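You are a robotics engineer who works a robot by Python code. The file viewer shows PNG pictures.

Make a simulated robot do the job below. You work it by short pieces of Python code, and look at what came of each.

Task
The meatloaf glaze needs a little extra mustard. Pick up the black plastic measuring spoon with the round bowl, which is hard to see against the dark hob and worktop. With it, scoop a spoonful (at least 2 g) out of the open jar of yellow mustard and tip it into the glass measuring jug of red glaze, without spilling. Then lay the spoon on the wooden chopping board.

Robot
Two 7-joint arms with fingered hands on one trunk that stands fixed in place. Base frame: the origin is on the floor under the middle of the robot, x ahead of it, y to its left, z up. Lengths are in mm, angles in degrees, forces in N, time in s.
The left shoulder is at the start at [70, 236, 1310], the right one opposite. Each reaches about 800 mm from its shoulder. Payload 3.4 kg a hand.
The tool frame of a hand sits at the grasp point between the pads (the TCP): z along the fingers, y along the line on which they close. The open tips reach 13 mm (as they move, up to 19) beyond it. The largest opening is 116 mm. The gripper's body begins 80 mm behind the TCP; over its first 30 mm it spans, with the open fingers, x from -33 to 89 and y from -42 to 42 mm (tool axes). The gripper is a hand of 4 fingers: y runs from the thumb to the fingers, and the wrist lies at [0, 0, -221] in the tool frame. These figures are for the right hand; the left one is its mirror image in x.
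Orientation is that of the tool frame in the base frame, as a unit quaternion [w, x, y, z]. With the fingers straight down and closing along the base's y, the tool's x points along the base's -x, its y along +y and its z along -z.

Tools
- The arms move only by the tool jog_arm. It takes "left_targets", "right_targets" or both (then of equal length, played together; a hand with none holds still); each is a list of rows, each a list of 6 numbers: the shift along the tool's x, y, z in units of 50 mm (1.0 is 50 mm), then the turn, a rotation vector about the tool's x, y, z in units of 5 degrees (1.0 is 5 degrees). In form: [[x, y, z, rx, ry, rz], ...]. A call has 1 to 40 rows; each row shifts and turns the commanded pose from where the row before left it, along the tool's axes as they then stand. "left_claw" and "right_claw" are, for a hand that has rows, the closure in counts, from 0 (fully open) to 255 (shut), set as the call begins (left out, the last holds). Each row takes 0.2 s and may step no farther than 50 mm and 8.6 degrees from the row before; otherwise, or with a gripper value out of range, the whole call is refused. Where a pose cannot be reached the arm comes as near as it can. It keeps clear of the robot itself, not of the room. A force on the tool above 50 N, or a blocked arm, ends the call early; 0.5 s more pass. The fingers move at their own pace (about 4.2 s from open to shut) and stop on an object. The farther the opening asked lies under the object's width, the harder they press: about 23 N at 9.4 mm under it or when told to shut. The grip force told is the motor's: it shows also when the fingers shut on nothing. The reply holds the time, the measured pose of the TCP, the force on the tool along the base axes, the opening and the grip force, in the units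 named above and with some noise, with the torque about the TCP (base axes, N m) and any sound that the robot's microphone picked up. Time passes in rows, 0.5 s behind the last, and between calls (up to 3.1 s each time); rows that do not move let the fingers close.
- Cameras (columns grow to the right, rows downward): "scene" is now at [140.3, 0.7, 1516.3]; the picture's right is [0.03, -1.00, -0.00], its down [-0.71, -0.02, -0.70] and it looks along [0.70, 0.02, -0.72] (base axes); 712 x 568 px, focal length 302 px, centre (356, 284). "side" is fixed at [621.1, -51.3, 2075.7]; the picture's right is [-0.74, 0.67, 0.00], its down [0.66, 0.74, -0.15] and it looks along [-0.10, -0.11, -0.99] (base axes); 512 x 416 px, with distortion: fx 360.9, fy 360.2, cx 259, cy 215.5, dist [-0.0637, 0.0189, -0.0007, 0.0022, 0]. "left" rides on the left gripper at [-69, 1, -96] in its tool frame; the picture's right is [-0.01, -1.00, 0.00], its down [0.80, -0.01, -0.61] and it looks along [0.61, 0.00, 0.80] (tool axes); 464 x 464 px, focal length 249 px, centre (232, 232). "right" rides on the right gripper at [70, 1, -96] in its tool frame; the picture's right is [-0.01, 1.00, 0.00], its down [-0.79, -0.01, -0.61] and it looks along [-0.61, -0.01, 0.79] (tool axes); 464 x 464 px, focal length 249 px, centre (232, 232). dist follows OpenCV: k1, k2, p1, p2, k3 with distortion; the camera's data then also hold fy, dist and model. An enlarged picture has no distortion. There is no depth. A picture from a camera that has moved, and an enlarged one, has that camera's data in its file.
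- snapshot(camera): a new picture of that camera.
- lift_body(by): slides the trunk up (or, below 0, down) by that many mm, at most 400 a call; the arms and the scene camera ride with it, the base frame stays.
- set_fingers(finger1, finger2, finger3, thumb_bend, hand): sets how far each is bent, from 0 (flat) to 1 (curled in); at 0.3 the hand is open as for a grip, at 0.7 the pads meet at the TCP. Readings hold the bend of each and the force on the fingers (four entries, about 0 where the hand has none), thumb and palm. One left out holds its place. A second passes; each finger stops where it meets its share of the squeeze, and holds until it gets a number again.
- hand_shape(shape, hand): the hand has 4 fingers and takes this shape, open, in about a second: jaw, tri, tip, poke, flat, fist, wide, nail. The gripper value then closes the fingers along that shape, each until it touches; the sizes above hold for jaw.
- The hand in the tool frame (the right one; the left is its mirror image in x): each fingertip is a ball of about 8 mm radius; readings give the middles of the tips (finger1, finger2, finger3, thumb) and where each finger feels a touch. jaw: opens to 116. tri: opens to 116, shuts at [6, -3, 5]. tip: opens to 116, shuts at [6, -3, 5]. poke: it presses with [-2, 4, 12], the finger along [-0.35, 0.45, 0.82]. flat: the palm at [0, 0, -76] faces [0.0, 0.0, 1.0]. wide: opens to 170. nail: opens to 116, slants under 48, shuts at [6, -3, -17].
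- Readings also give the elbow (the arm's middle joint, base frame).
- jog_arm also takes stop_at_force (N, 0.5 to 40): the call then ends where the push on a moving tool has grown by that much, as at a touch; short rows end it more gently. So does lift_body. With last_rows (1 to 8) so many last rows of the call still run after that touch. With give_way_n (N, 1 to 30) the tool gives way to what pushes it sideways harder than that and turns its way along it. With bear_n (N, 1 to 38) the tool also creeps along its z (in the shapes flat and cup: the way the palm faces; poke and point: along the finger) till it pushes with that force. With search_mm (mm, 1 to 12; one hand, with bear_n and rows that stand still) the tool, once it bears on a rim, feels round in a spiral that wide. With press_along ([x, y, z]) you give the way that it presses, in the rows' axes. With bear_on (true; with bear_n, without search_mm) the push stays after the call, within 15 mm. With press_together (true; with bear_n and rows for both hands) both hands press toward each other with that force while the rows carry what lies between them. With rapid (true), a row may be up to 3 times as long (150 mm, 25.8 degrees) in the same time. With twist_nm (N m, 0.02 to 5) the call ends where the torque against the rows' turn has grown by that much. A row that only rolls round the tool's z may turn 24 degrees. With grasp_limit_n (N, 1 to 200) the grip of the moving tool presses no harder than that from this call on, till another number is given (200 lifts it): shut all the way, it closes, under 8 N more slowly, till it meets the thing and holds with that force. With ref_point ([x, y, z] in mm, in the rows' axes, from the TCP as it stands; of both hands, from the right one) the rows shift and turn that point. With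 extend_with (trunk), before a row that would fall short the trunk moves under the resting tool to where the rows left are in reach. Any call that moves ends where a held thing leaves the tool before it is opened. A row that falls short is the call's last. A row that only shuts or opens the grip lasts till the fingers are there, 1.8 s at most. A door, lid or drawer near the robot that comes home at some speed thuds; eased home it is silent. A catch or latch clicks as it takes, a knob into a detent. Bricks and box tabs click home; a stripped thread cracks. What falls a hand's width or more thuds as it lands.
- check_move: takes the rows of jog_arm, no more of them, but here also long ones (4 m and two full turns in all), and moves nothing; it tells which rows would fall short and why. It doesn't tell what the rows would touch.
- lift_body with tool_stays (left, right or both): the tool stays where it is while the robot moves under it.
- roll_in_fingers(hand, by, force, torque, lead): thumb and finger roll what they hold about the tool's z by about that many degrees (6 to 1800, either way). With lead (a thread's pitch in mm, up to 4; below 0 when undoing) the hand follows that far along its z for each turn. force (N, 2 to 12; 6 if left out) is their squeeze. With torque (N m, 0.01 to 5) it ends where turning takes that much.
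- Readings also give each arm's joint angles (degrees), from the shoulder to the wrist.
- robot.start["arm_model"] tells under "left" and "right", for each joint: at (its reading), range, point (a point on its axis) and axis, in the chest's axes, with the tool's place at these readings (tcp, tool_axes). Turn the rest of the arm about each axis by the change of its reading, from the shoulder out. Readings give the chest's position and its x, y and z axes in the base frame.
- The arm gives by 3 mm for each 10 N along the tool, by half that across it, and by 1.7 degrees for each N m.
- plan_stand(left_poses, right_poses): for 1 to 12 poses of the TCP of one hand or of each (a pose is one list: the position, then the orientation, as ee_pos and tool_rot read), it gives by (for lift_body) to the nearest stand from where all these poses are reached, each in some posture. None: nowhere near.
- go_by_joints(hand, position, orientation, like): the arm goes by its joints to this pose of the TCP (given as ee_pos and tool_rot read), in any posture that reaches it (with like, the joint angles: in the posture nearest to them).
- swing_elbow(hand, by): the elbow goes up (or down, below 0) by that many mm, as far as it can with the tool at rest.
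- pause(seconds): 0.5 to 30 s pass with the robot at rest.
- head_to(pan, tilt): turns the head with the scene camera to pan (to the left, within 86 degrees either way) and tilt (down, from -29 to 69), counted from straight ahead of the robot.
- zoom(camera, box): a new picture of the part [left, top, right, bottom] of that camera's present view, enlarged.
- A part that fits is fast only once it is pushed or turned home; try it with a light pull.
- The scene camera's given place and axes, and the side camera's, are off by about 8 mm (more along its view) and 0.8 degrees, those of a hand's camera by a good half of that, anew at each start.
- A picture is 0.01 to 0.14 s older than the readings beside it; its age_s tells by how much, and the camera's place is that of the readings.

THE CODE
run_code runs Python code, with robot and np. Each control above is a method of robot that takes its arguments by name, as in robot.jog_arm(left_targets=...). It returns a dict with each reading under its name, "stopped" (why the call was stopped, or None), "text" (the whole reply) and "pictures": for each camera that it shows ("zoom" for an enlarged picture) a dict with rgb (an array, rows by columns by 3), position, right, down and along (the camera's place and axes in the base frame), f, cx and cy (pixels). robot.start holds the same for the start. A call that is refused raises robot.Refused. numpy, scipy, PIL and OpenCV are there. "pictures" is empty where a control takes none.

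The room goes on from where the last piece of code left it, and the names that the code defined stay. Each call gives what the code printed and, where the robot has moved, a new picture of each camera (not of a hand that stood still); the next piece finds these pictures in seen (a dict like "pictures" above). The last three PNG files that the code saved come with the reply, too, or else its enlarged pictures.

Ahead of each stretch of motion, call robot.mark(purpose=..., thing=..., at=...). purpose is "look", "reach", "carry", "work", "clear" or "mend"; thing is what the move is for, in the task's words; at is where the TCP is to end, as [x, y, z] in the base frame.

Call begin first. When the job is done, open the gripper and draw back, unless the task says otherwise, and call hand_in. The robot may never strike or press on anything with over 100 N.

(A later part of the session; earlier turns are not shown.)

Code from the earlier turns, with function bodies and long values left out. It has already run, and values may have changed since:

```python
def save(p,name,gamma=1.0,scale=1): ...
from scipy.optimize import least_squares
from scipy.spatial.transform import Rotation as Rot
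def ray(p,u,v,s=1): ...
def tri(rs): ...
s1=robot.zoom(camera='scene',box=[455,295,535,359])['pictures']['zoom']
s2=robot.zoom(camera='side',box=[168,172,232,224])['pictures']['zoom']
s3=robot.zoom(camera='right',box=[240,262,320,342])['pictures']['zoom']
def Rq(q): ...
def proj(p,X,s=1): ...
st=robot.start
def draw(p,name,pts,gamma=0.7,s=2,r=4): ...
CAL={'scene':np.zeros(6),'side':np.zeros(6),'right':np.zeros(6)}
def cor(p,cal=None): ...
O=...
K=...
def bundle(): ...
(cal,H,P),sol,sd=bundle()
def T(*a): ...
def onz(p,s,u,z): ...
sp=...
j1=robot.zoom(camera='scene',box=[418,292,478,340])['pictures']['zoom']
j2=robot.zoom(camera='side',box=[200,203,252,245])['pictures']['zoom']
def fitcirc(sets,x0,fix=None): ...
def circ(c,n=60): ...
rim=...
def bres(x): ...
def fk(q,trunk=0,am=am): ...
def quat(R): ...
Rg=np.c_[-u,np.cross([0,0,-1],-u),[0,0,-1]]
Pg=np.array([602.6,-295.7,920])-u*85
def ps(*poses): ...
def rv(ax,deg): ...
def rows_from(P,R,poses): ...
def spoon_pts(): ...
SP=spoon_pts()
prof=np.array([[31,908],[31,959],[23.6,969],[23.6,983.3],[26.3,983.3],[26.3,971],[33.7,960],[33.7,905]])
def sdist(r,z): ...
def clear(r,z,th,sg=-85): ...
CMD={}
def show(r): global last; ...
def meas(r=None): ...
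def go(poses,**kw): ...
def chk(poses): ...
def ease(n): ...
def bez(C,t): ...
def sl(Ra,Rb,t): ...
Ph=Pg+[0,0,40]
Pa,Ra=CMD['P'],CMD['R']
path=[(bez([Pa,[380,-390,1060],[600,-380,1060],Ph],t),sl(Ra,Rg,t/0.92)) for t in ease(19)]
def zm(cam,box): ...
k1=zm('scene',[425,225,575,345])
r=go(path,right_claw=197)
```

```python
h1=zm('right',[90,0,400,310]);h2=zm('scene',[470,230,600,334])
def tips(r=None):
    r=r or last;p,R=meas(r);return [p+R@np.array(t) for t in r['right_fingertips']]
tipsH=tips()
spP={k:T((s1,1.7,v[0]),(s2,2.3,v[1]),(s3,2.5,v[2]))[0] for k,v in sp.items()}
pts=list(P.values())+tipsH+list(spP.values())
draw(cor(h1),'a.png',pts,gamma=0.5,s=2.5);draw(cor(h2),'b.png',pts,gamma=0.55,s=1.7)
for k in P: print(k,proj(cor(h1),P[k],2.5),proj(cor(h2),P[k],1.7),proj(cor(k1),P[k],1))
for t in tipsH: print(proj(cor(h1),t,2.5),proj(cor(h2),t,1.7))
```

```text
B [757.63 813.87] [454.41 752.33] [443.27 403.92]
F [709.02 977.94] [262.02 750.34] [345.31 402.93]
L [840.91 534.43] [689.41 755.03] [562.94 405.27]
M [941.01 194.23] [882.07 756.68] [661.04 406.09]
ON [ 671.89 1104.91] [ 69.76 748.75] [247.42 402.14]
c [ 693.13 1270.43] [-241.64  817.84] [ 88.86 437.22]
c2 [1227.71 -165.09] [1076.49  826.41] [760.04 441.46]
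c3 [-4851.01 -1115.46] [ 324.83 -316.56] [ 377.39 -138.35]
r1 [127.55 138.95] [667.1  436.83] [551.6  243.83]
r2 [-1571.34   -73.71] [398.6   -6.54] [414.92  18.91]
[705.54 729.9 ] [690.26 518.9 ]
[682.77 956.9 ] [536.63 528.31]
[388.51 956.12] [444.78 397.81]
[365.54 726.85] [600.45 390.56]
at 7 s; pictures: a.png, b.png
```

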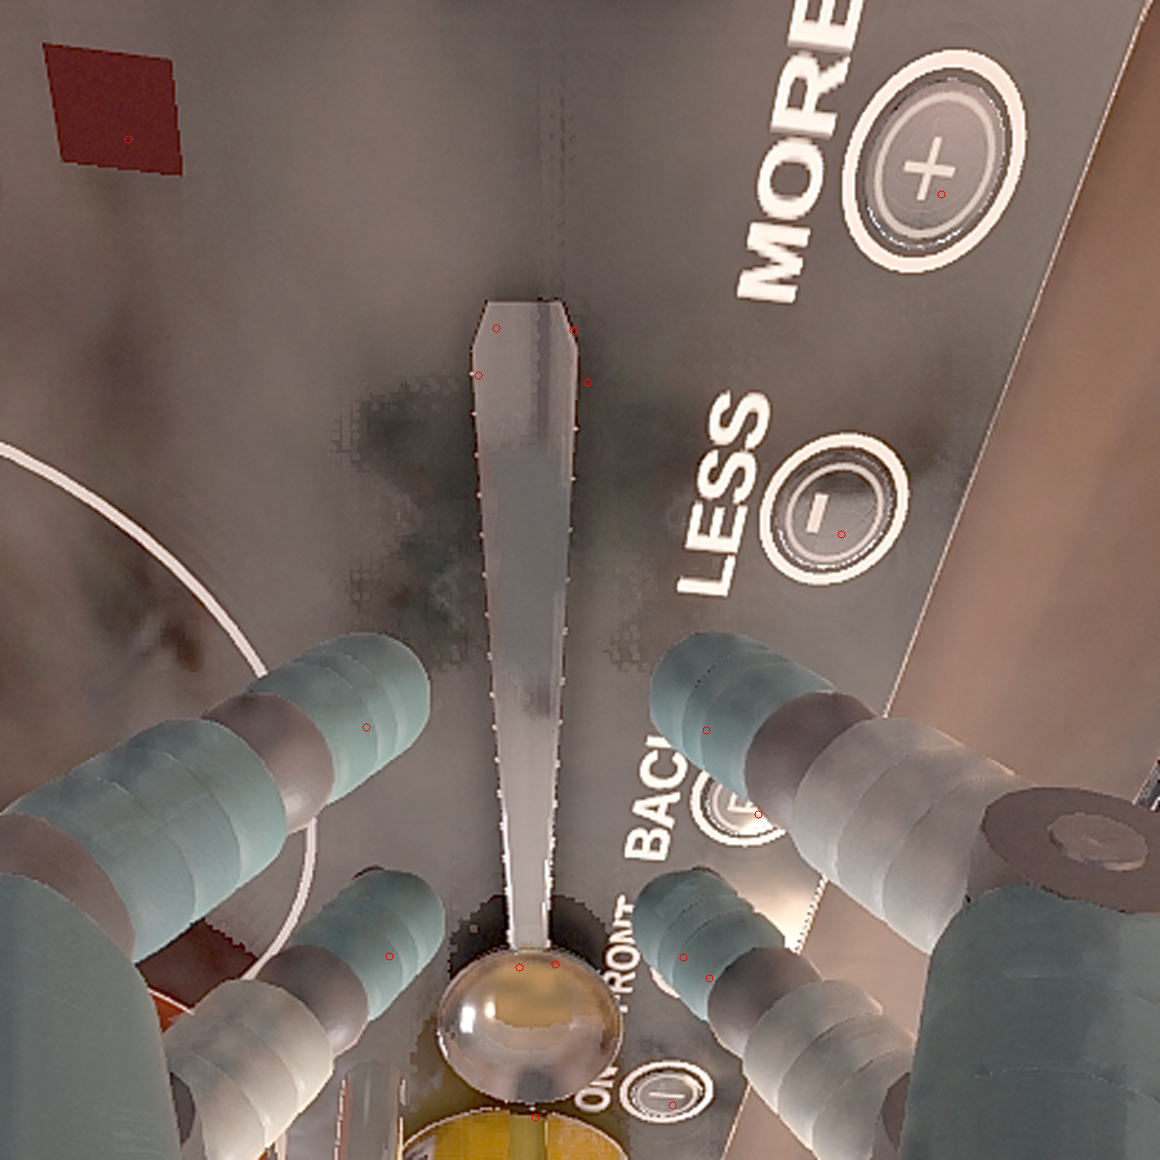

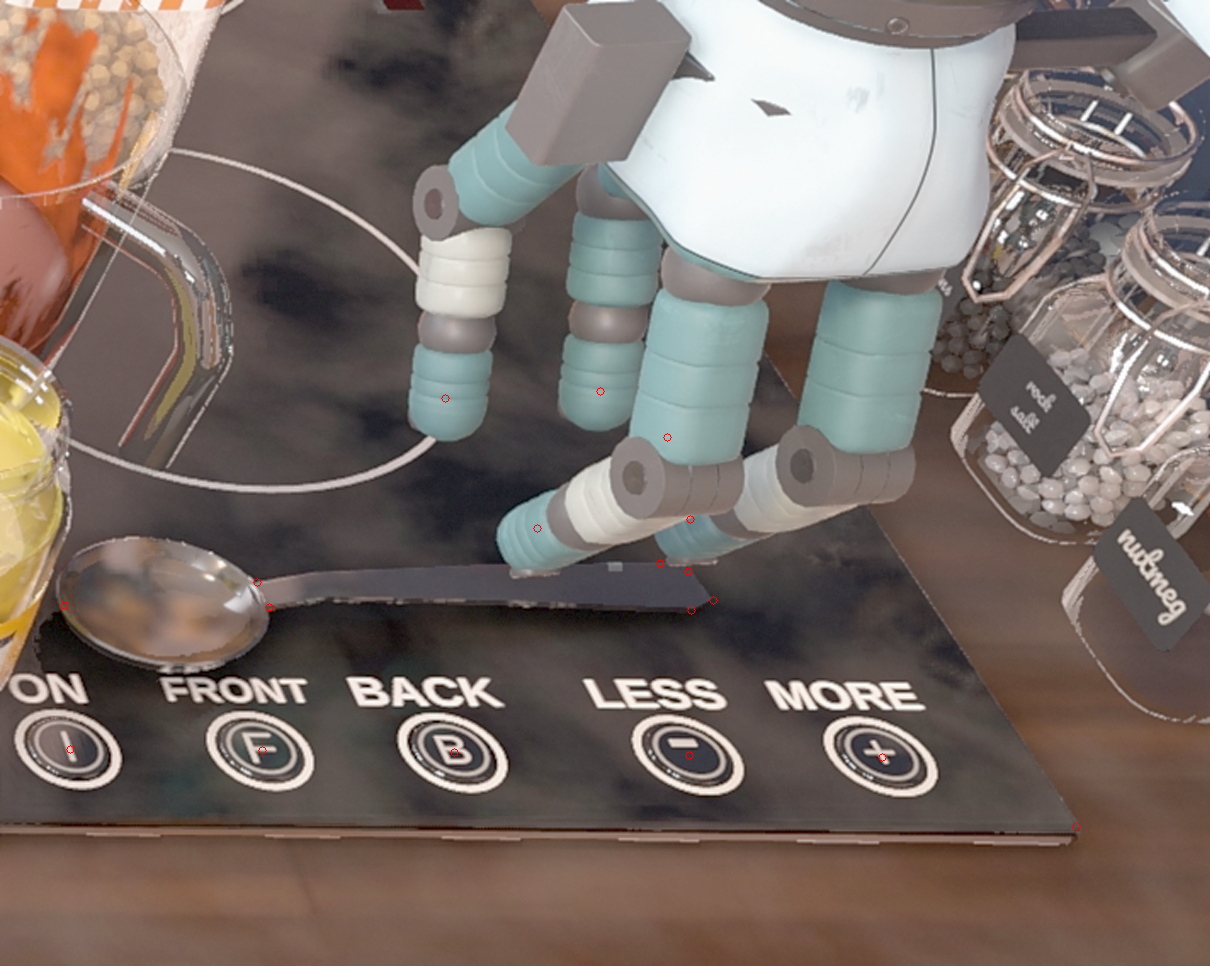

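```python
O+=[('M',h1,2.5,(931,167),4),('L',h1,2.5,(832,511),3),('ON',h1,2.5,(666,1093),2.5),('r1',h1,2.5,(116,112),4)]
O+=[('ON',h2,1.7,(68,749),2),('F',h2,1.7,(260,750),2),('B',h2,1.7,(452,752),2),('L',h2,1.7,(687,754),2),('M',h2,1.7,(880,756),2),('c2',h2,1.7,(1078,832),3)]
O+=[('ON',k1,1,(245,403),1.5),('F',k1,1,(343,403),1.5),('B',k1,1,(441,404),1.5),('L',k1,1,(561,405),1.5),('M',k1,1,(659,406),1.5),('r1',k1,1,(549,244),1.5),('r2',k1,1,(413,20),1.5)]
O=[o for o in O if o[0] not in('c','c2','c3')]
K+=[(tipsH[0],h1,2.5,(713,697),7),(tipsH[1],h1,2.5,(686,924),6),(tipsH[2],h1,2.5,(390,922),6),(tipsH[3],h1,2.5,(367,697),7),
(tipsH[2],h2,1.7,(447,402),3),(tipsH[3],h2,1.7,(598,393),3),(tipsH[1],h2,1.7,(538,533),4)]
(cal,H,P),sol,sd=bundle();print(cal,H,P,sol.cost,sd[18:22]);print(sol.fun[-60:])
CAL.update(cal)
spP={k:T((s1,1.7,v[0]),(s2,2.3,v[1]),(s3,2.5,v[2]))[0] for k,v in sp.items()};print(spP)
hh={'endfar':(488,301),'endnear':(561,301),'widefar':(471,349),'widenear':(579,349),'jfar':(511,950),'jnear':(549,950)}
for k,v in hh.items(): print(k,T((s1,1.7,sp[k][0]),(s2,2.3,sp[k][1]),(s3,2.5,sp[k][2]),(h1,2.5,v)),onz(h1,2.5,v,spP[k][2]))
so=least_squares(bres,[602,-295,915,5,0,0,21,24]);print(so.x)
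rimsets=[(j1,1.6,[(445,265),(473,330),(540,390),(620,422),(700,433),(770,418),(825,375),(843,320),(820,255),(770,195),(700,155),(620,138),(540,147),(475,190)]),(j2,2,[(340,395),(490,246),(638,395),(492,541)])]
print(fitcirc(rimsets,rim))
```

```text
{'scene': array([ 7.18, -2.1 , -5.88,  0.51,  0.69,  0.34]), 'side': array([ 1.17, -2.23, -2.19, -0.19,  0.1 ,  0.55]), 'right': array([-0.49,  2.99, -3.87,  0.35,  0.02, -0.72])} 904.5571490296516 {'B': array([ 566.53, -356.02,  904.56]), 'F': array([ 566.35, -311.04,  904.56]), 'L': array([ 566.7 , -410.93,  904.56]), 'M': array([ 566.96, -455.97,  904.56]), 'ON': array([ 566.05, -266.03,  904.56]), 'r1': array([ 674.47, -450.63,  904.56]), 'r2': array([ 871.83, -449.92,  904.56])} 26.739363871417623 [0.53 0.37 0.35 0.37]
[ 0.53 -0.31  0.94 -0.12  0.65  0.12  0.04  0.76 -0.53 -0.33 -0.73  0.39  0.08  0.44  0.91 -0.7   0.28 -0.38  0.81 -0.83 -1.03 -1.03 -0.66 -1.06
  0.62  0.64 -0.27  0.41 -0.63  0.51 -0.19  1.49  0.06  1.55  0.24 -0.11 -0.62  0.41  1.01  0.99 -0.34  0.12  1.6  -0.47 -0.74  1.01  1.38  0.68
  0.26 -0.5  -0.27 -0.37  0.2   1.11 -0.2   1.21 -0.88  1.26  0.07 -2.61]
{'endfar': array([ 624.8, -434.5,  906.1]), 'endnear': array([ 613.9, -435.5,  907.2]), 'widefar': array([ 626.8, -428.3,  906.5]), 'widenear': array([ 611. , -429.1,  906.8]), 'jfar': array([ 610.3, -320. ,  915.4]), 'jnear': array([ 602.9, -320.8,  914.5]), 'tip': array([ 601.8, -271.1,  915.1])}
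endfar (array([ 624.7, -434.5,  906.1]), [0.1, 0.1, 0.0, 0.2]) [ 624.57 -434.6   906.1 ]
endnear (array([ 614.1, -435.6,  907. ]), [0.2, 0.2, 0.3, 0.2]) [ 614.24 -435.8   907.2 ]
widefar (array([ 626.7, -428.3,  906.5]), [0.4, 0.2, 0.2, 0.2]) [ 626.56 -428.38  906.5 ]
widenear (array([ 611. , -429.4,  906.5]), [0.1, 0.9, 0.4, 0.7]) [ 610.89 -430.08  906.8 ]
jfar (array([ 610.4, -320. ,  915.3]), [0.3, 0.3, 0.3, 0.2]) [ 610.55 -319.95  915.4 ]
jnear (array([ 602.7, -320.7,  914.8]), [0.3, 0.4, 0.7, 0.3]) [ 602.56 -320.04  914.5 ]
[ 604.38 -295.67  914.86    3.73    0.76    0.84   20.99   24.66]
(array([ 601.58, -226.31,  983.6 ,   23.7 ]), array([ 0.1, -0. , -0. , -0.2,  0.3,  0.4,  0.5,  0.5, -0.1,  0.3,  0.5,  0.2, -0.1, -0.7, -0.9, -1.5,  0. ,  0.5]))
at 7 s; pictures: none, as the robot has not moved
```

```python
u=np.array([606.55-619.4,-320.3+435.05,0]);u/=np.linalg.norm(u)
Rg=np.c_[-u,np.cross([0,0,-1],-u),[0,0,-1]]
Pg=np.array([613.6,-380.8,917.5])
robot.mark(purpose='reach',thing='black plastic measuring spoon',at=[float(v) for v in Pg])
Pa=CMD['P'].copy()
zs=[955,950,945,940,935,930,926,923,921,920,919.2,918.6,918,917.4,916.8,916.2,915.6]
path=[(np.r_[(Pa+(Pg-Pa)*min(1,(i+1)/4))[:2],z],Rg) for i,z in enumerate(zs)]
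r=go(path,stop_at_force=2.5)
g1=zm('scene',[470,250,580,338]);g2=zm('right',[140,130,330,320])
save(g1,'a.png',0.55,1.6);save(g2,'b.png',0.5,2.2)
```

```text
stopped stopped in row 17 (right hand): the force on the tool changed by as much as was asked; the commanded pose now lies on the row's line, as far along as the tool got
time_s 10.8
right_ee_pos [613.1, -378.7, 919.1]
right_tool_rot [0.002, 0.745, -0.667, -0.001]
right_force [0.0, 0.0, 0.4]
right_torque [0.04, 0.02, 0.0]
right_grip_width 26.9
right_grasp_force 0.1
right_finger forces [0.0, 0.0, 0.0, 0.1, 0.0, 0.0]
right_fingertips [[18.8, 21.7, 3.6], [-18.7, 21.0, 3.7], [-19.0, -20.7, 3.7], [19.3, -20.7, 4.9]]
right_joint angles [74.8, 34.2, -65.0, 40.5, -110.7, 90.6, -3.1]
right_elbow [304.5, -370.8, 1146.7]
chest position [4.4, -2.7, 1201.3]
right joints allow a turn about the tool's z of [180.0, -170.0]
stopped in row 17 (right hand) the force on the tool changed by as much as was asked; the commanded pose now lies on the row's line, as far along as the tool got
err [-0.5  2.1  3.5] [-0.09  0.24 -0.07]
at 11 s; pictures: scene, right, side, a.png, b.png
```

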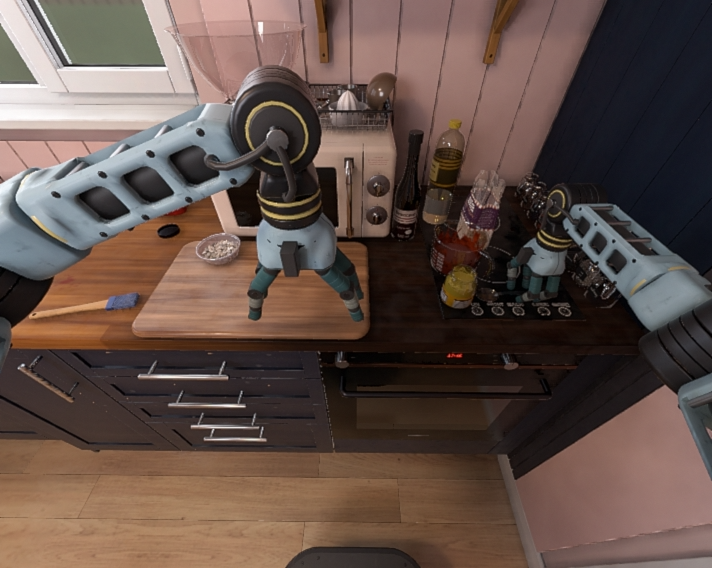

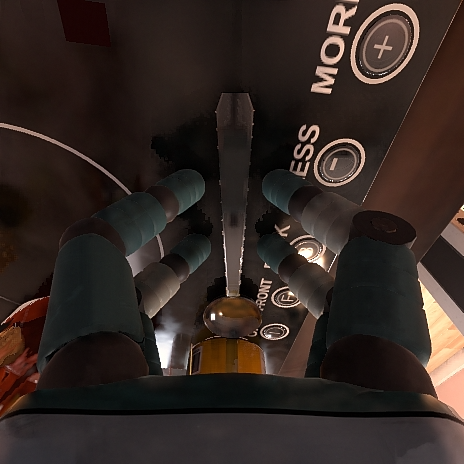

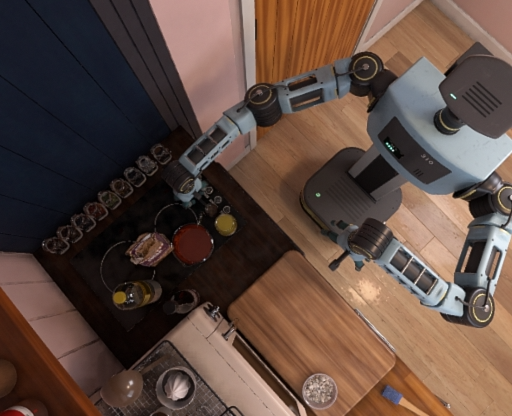

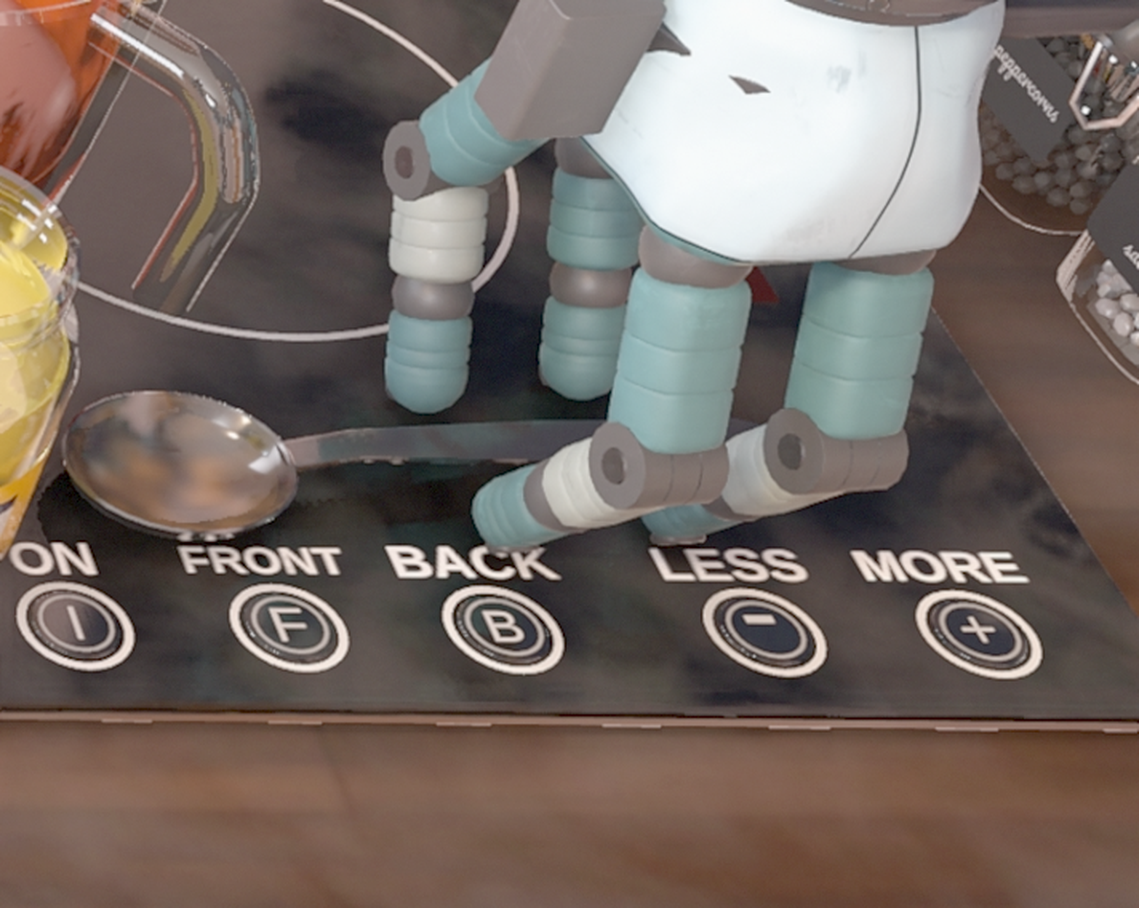

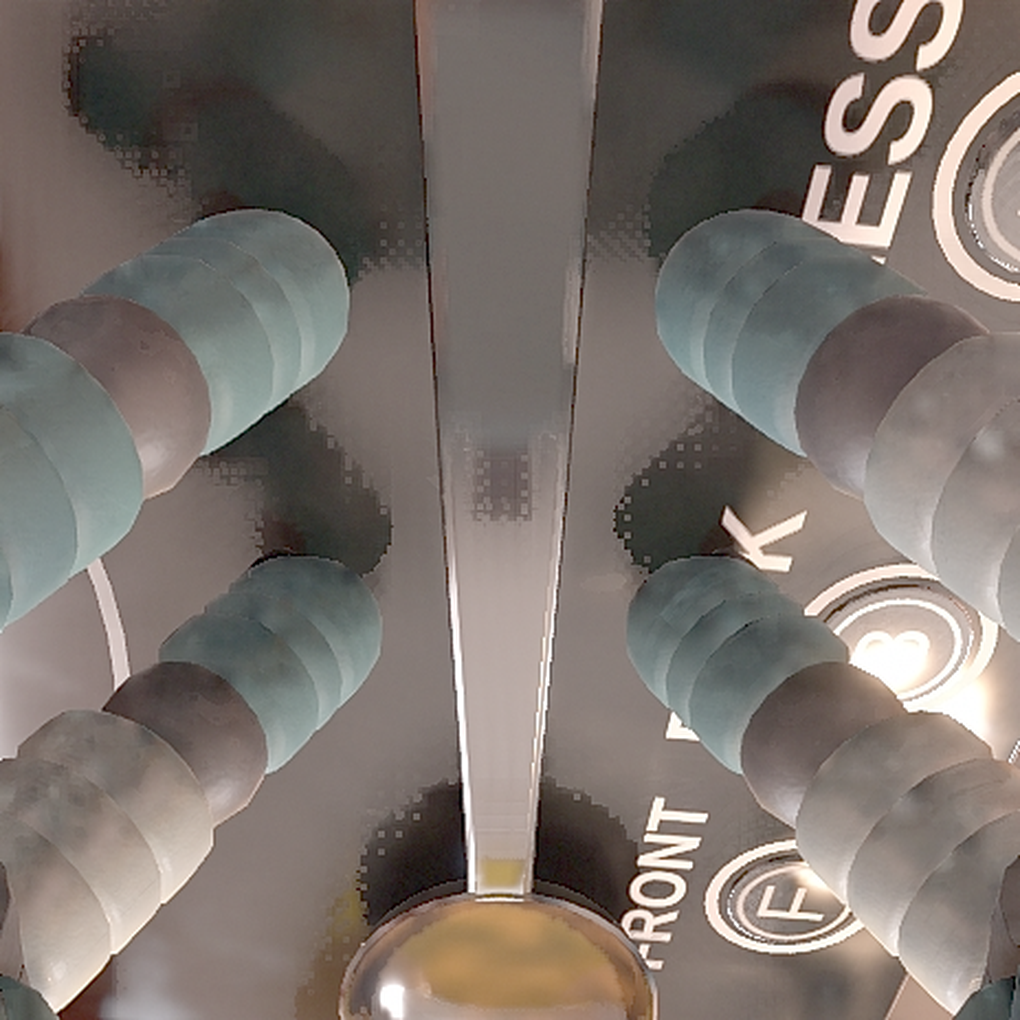

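```python
Pa,Ra=CMD['P'].copy(),CMD['R']
CMD['R']=Rg
Pb=Pa+[0,0,-0.9]
robot.mark(purpose='reach',thing='black plastic measuring spoon',at=[float(v) for v in Pb])
r=go([(Pb,Rg)]*7,right_claw=255,grasp_limit_n=9)
g1=zm('scene',[470,250,580,338]);g2=zm('right',[120,130,340,350])
save(g1,'a.png',0.55,1.6);save(g2,'b.png',0.5,2.2)
```

```text
stopped None
time_s 13.4
right_ee_pos [612.9, -379.6, 919.8]
right_tool_rot [0.003, 0.746, -0.666, 0.003]
right_force [-0.4, 1.0, 4.9]
right_torque [-0.23, -0.04, 0.03]
right_grip_width 8.3
right_grasp_force 9.0
right_finger forces [8.0, 7.5, 7.4, 0.0, 9.1, 0.0]
right_fingertips [[19.4, 10.8, 4.4], [-19.3, 11.4, 3.9], [-18.6, -10.8, 3.7], [18.9, -9.8, 4.3]]
right_joint angles [74.7, 34.4, -65.1, 40.8, -110.8, 90.5, -2.8]
right_elbow [304.5, -370.8, 1146.7]
chest position [2.3, -0.3, 1201.5]
left_mean force [0.29, 0.08, -0.14]
right_mean force [-0.44, 0.54, 4.63]
right_touch [[18.7, 6.8, 7.9], [-18.8, 6.0, 4.4], [-17.4, -6.5, 3.4], [18.2, -5.8, 7.7]]
right joints allow a turn about the tool's z of [180.0, -170.0]
err [-0.2 -0.9  1.6] [-0.49 -0.03  0.1 ]
at 13 s; pictures: scene, right, side, a.png, b.png
```

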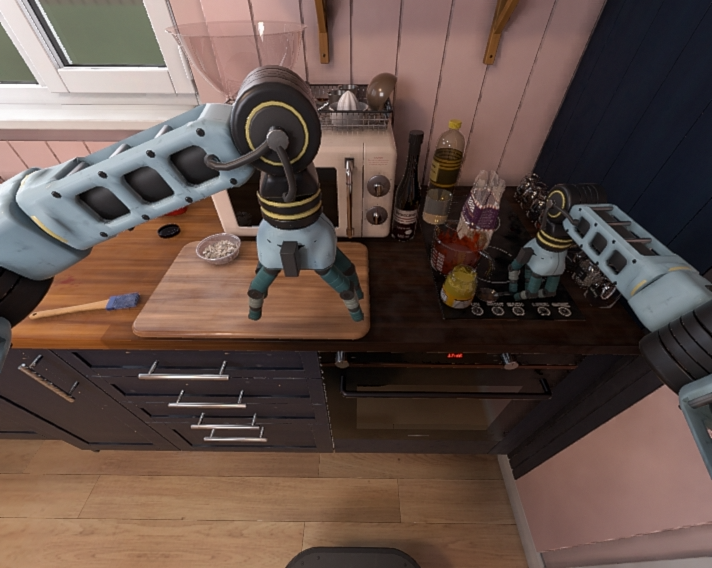

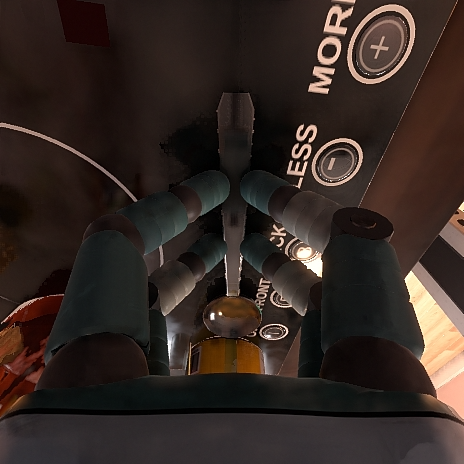

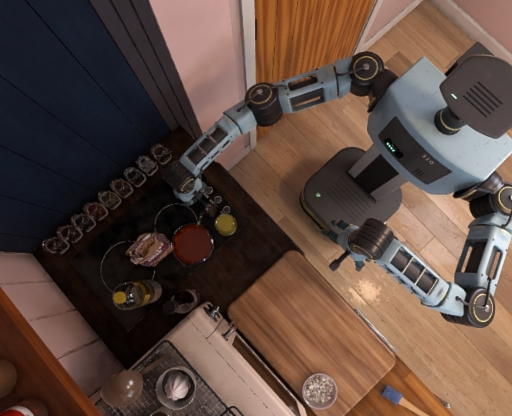

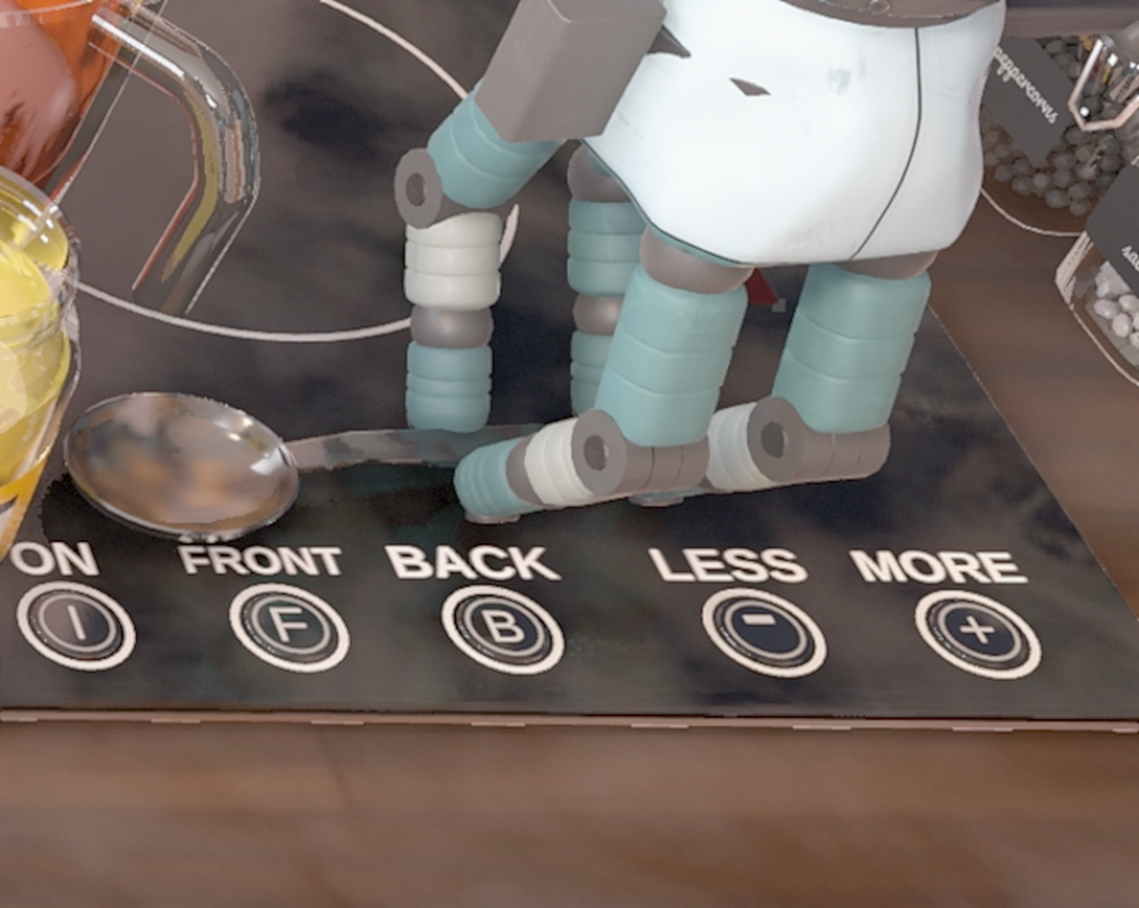

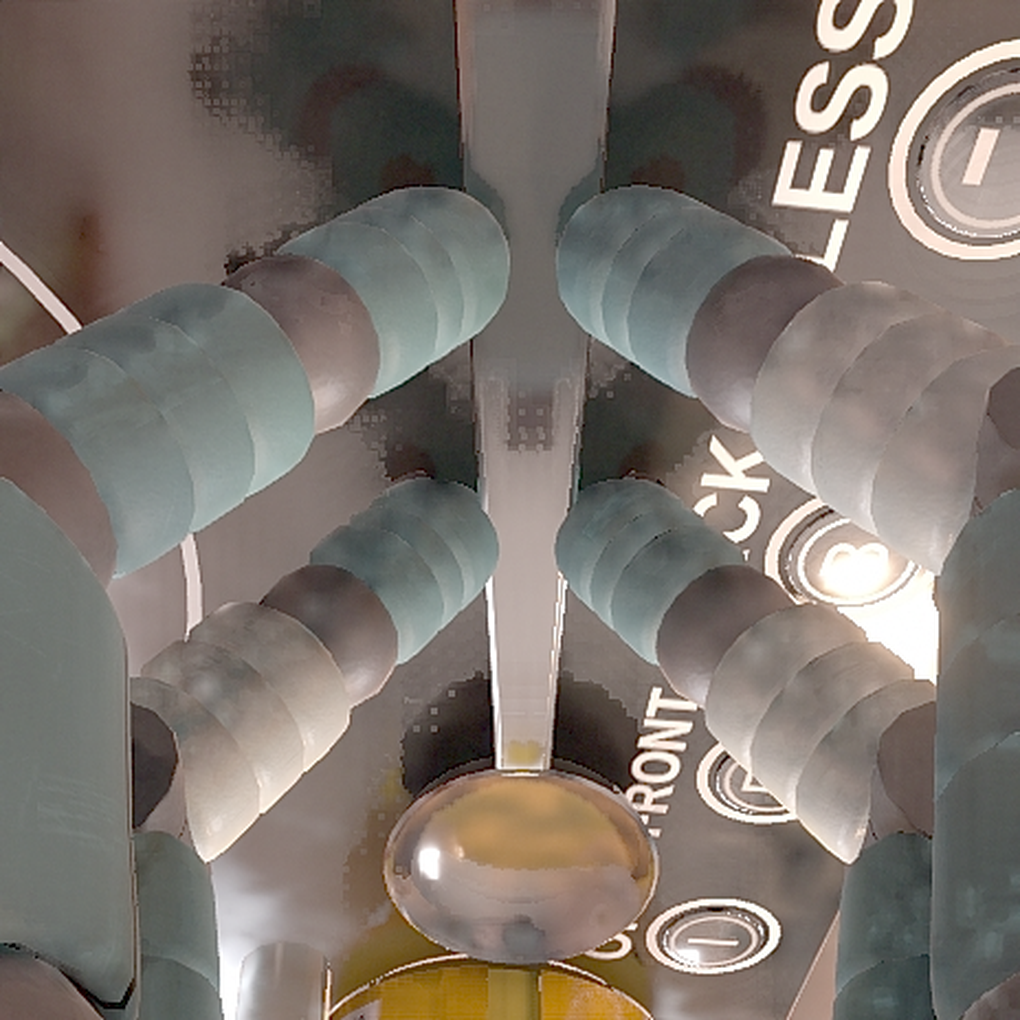

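```python
print('jug handle outer',[onz(s2,2.3,(640,727),z) for z in (930,960,985)],onz(s2,2.3,(693,808),920))
g2_0=g2;pose0=meas()
Pa=CMD['P'].copy()
dz=[0.8,1.8,3,4.5,6.5,9,13,19,26,32,36]
path=[(Pa+[-6*max(0,d-5)/31,-6*max(0,d-5)/31,d],Rg) for d in dz]
robot.mark(purpose='carry',thing='black plastic measuring spoon',at=[float(v) for v in path[-1][0]])
r=go(path)
g1=zm('scene',[470,235,590,331]);g2=zm('right',[120,130,340,350]);g3=zm('side',[170,170,234,222])
save(g1,'a.png',0.55,1.6);save(g2,'b.png',0.5,2.2);save(g3,'c.png',0.55,2)
```

```text
jug handle outer [array([ 629.29, -309.51,  930.  ]), array([ 629.02, -302.78,  960.  ]), array([ 628.8 , -297.17,  985.  ])] [ 632.03 -294.4   920.  ]
stopped stopped in row 8 (right hand): the held thing left the tool; the commanded pose is now the measured one
time_s 15.3
right_ee_pos [610.8, -381.7, 933.9]
right_tool_rot [0.001, 0.745, -0.667, 0.001]
right_force [-0.8, 0.3, 0.2]
right_torque [0.01, 0.01, 0.0]
right_grip_width 0.0
right_grasp_force 1.3
right_finger forces [0.0, 0.1, 0.1, 0.0, 0.0, 0.0]
right_fingertips [[19.2, 7.1, 5.4], [-19.2, 8.1, 5.2], [-18.6, -7.1, 4.2], [19.1, -8.5, 4.6]]
right_joint angles [75.7, 35.7, -64.8, 42.7, -110.3, 92.3, -2.5]
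right_elbow [302.3, -375.0, 1154.2]
chest position [3.3, 0.2, 1200.6]
right joints allow a turn about the tool's z of [180.0, -170.0]
stopped in row 8 (right hand) the held thing left the tool; the commanded pose is now the measured one
err [  3.7   3.  -20.3] [-0.16 -0.01 -0.07]
at 15 s; pictures: scene, right, side, a.png, b.png, c.png
```

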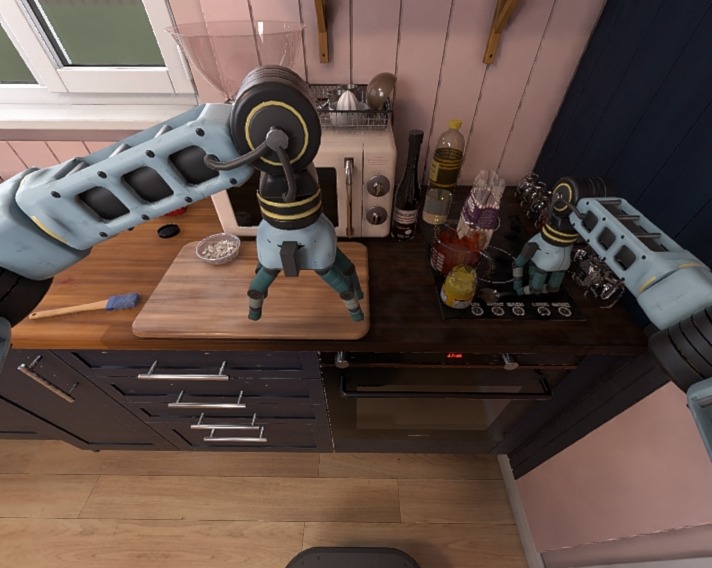

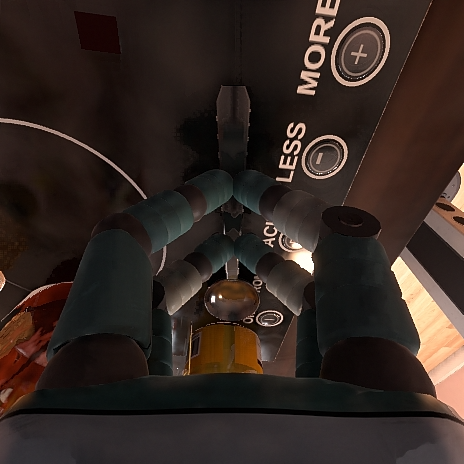

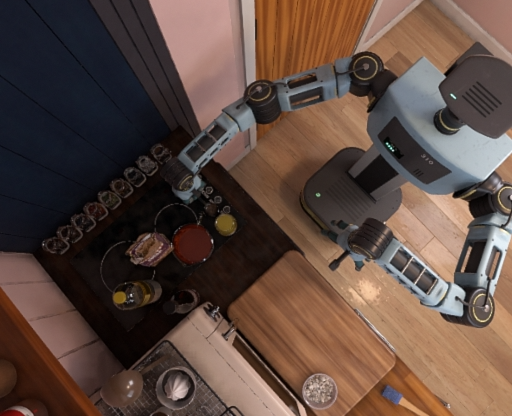

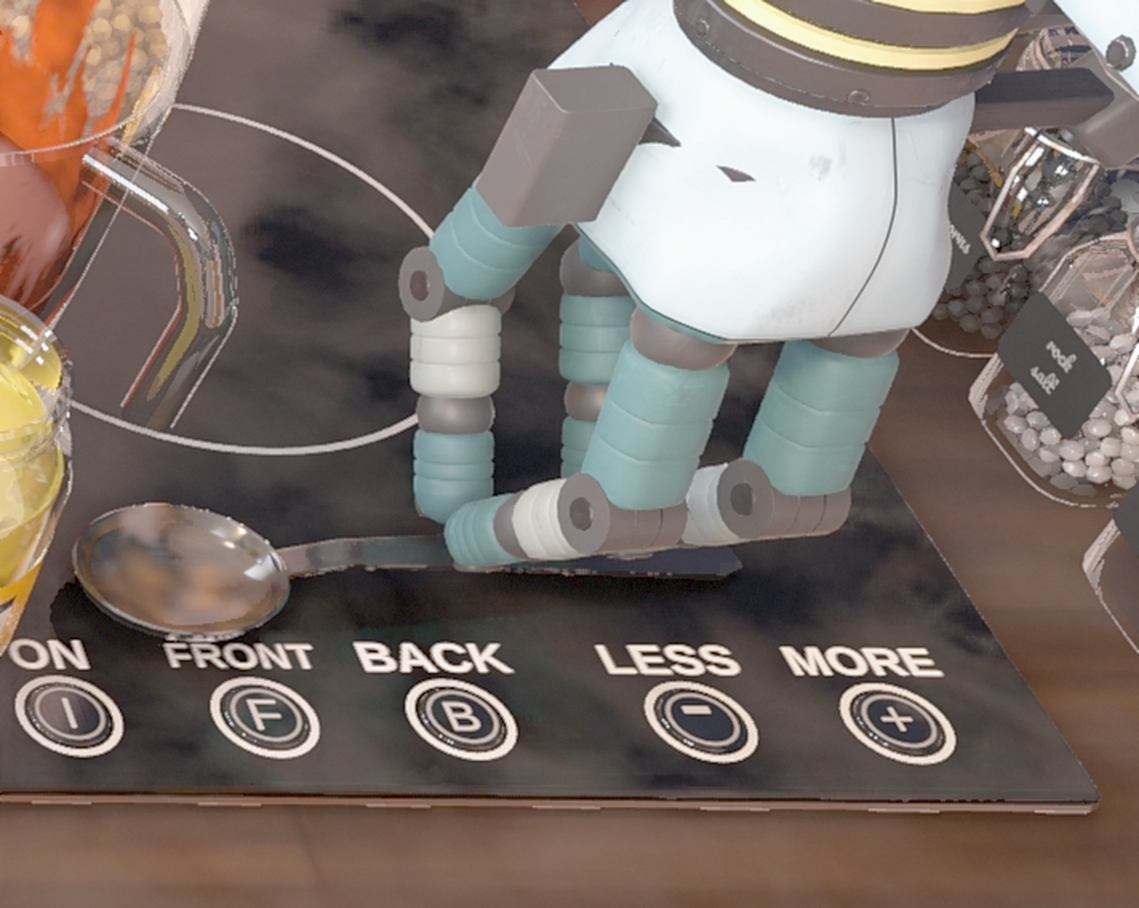

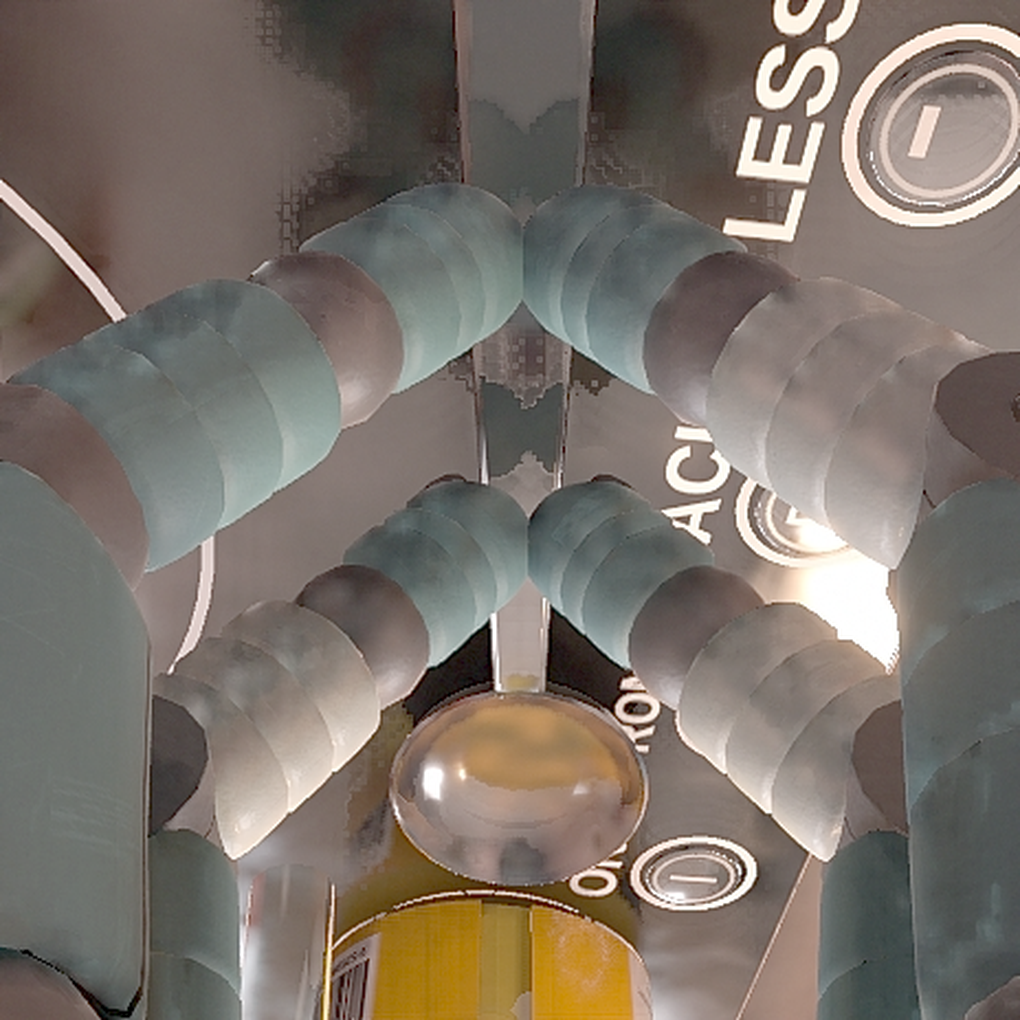

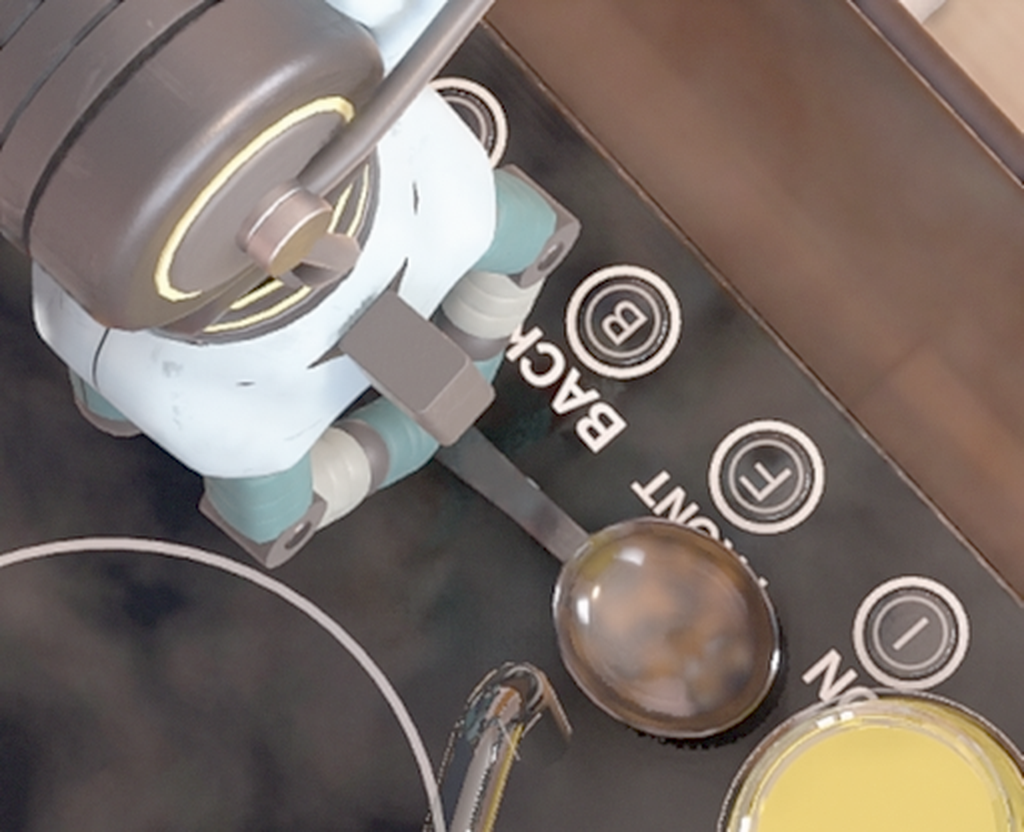

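```python
Pa=CMD['P'].copy();CMD['R']=Rg
robot.mark(purpose='mend',thing='black plastic measuring spoon',at=[float(v) for v in Pa])
r=robot.hand_shape(shape='nail',hand='right');show(r)
r=go([(Pa,Rg)]*3,right_claw=200)
print(r['text'])
```

```text
stopped None
time_s 16.2
right_ee_pos [610.9, -381.9, 933.8]
right_tool_rot [0.001, 0.745, -0.667, 0.001]
right_force [0.3, 0.2, -0.7]
right_torque [0.0, -0.01, 0.03]
right_grip_width 115.9
right_grasp_force 0.2
right_finger forces [0.0, 0.0, 0.1, 0.0, 0.0, 0.0]
right_fingertips [[19.7, 63.8, 5.7], [-18.7, 62.0, 5.6], [-18.8, -61.7, 5.9], [19.1, -62.4, 5.4]]
right_joint angles [75.7, 35.7, -64.8, 42.6, -110.3, 92.4, -2.5]
right_elbow [302.3, -375.0, 1154.2]
chest position [3.5, 0.2, 1200.6]
stopped None
time_s 18.4
right_ee_pos [610.9, -381.9, 933.8]
right_tool_rot [0.001, 0.745, -0.667, 0.001]
right_force [-0.8, -0.5, 0.3]
right_torque [0.0, -0.04, -0.01]
right_grip_width 24.9
right_grasp_force 0.1
right_finger forces [0.1, 0.1, 0.0, 0.0, 0.0, 0.1]
right_fingertips [[19.7, 21.2, -17.1], [-19.3, 19.6, -17.1], [-19.3, -20.4, -16.8], [19.1, -20.1, -17.3]]
right_joint angles [75.7, 35.7, -64.8, 42.6, -110.3, 92.3, -2.5]
right_elbow [302.3, -375.0, 1154.2]
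chest position [3.5, 0.2, 1200.6]
left_mean force [0.16, 0.05, 0.14]
right_mean force [0.11, -0.02, 0.08]
right joints allow a turn about the tool's z of [180.0, -170.0]
err [ 0.1 -0.2 -0.1] [-0.16 -0.01 -0.07]
time_s: 18.4
left_ee_pos: [406.2, 62.5, 1110.7]
left_tool_rot: [-0.001, 0.0, 1.0, 0.001]
left_force: [0.3, -0.1, -0.4]
left_mean force: [0.16, 0.05, 0.14]
left_torque: [-0.01, 0.0, 0.0]
left_grip_width: 115.6
left_grasp_force: 0.0
left_shape: jaw
left_bend: [0.3, 0.3, 0.3, 0.3]
left_finger forces: [0.0, 0.0, 0.1, 0.1, 0.1, 0.0]
left_fingertips: [[-18.7, 65.0, 5.3], [19.7, 65.9, 5.5], [18.9, -66.0, 4.3], [-18.8, -66.5, 5.3]]
left_joint angles: [95.7, 27.8, -72.5, 104.9, -79.6, 108.1, -10.5]
left_elbow: [323.6, 339.9, 1236.3]
right_ee_pos: [610.9, -381.9, 933.8]
right_tool_rot: [0.001, 0.745, -0.667, 0.001]
right_force: [-0.8, -0.5, 0.3]
right_mean force: [0.11, -0.02, 0.08]
right_torque: [0.0, -0.04, -0.01]
right_grip_width: 24.9
right_grasp_force: 0.1
right_shape: nail
right_bend: [0.66, 0.66, 0.66, 0.48]
right_finger forces: [0.1, 0.1, 0.0, 0.0, 0.0, 0.1]
right_fingertips: [[19.7, 21.2, -17.1], [-19.3, 19.6, -17.1], [-19.3, -20.4, -16.8], [19.1, -20.1, -17.3]]
right_joint angles: [75.7, 35.7, -64.8, 42.6, -110.3, 92.3, -2.5]
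right_elbow: [302.3, -375.0, 1154.2]
right joints allow a turn about the tool's z of: [180.0, -170.0]
trunk travel left (down, up): [-707.0, 233.0]
chest position: [3.5, 0.2, 1200.6]
chest axes: [[1.0, 0.0, -0.0033], [0.0, 1.0, 0.0008], [0.0033, -0.0008, 1.0]]
head pan, tilt: [1.5, 45.6]
at 18 s; pictures: scene, right, side
```

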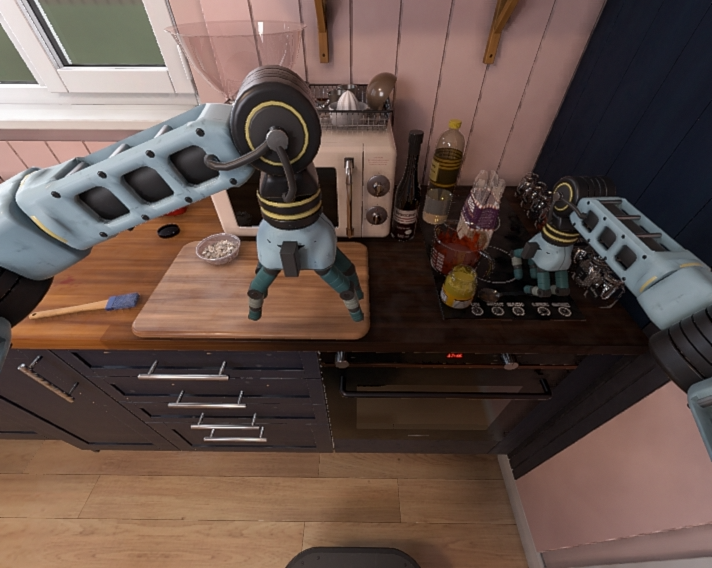

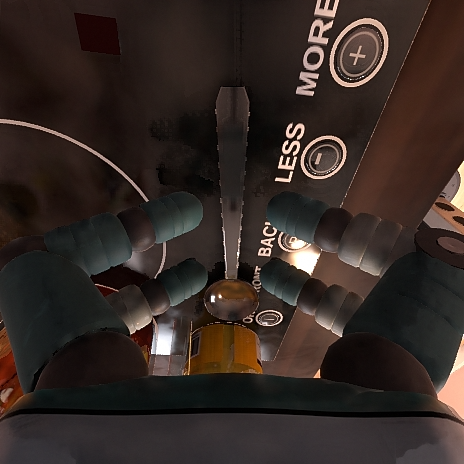

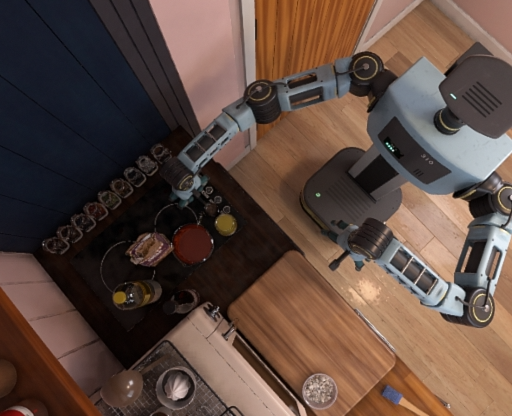

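```python
n1=zm('scene',[505,250,575,306]);n2=zm('right',[120,130,340,350]);n3=zm('right',[170,235,300,365])
tipsN=tips()
draw(cor(n1),'a.png',tipsN,gamma=0.5,s=1.7);draw(cor(n2),'b.png',tipsN,gamma=0.45,s=2.5);draw(cor(n3),'c.png',tipsN,gamma=0.45,s=2.5)
```

```text
at 18 s; pictures: a.png, b.png, c.png
```

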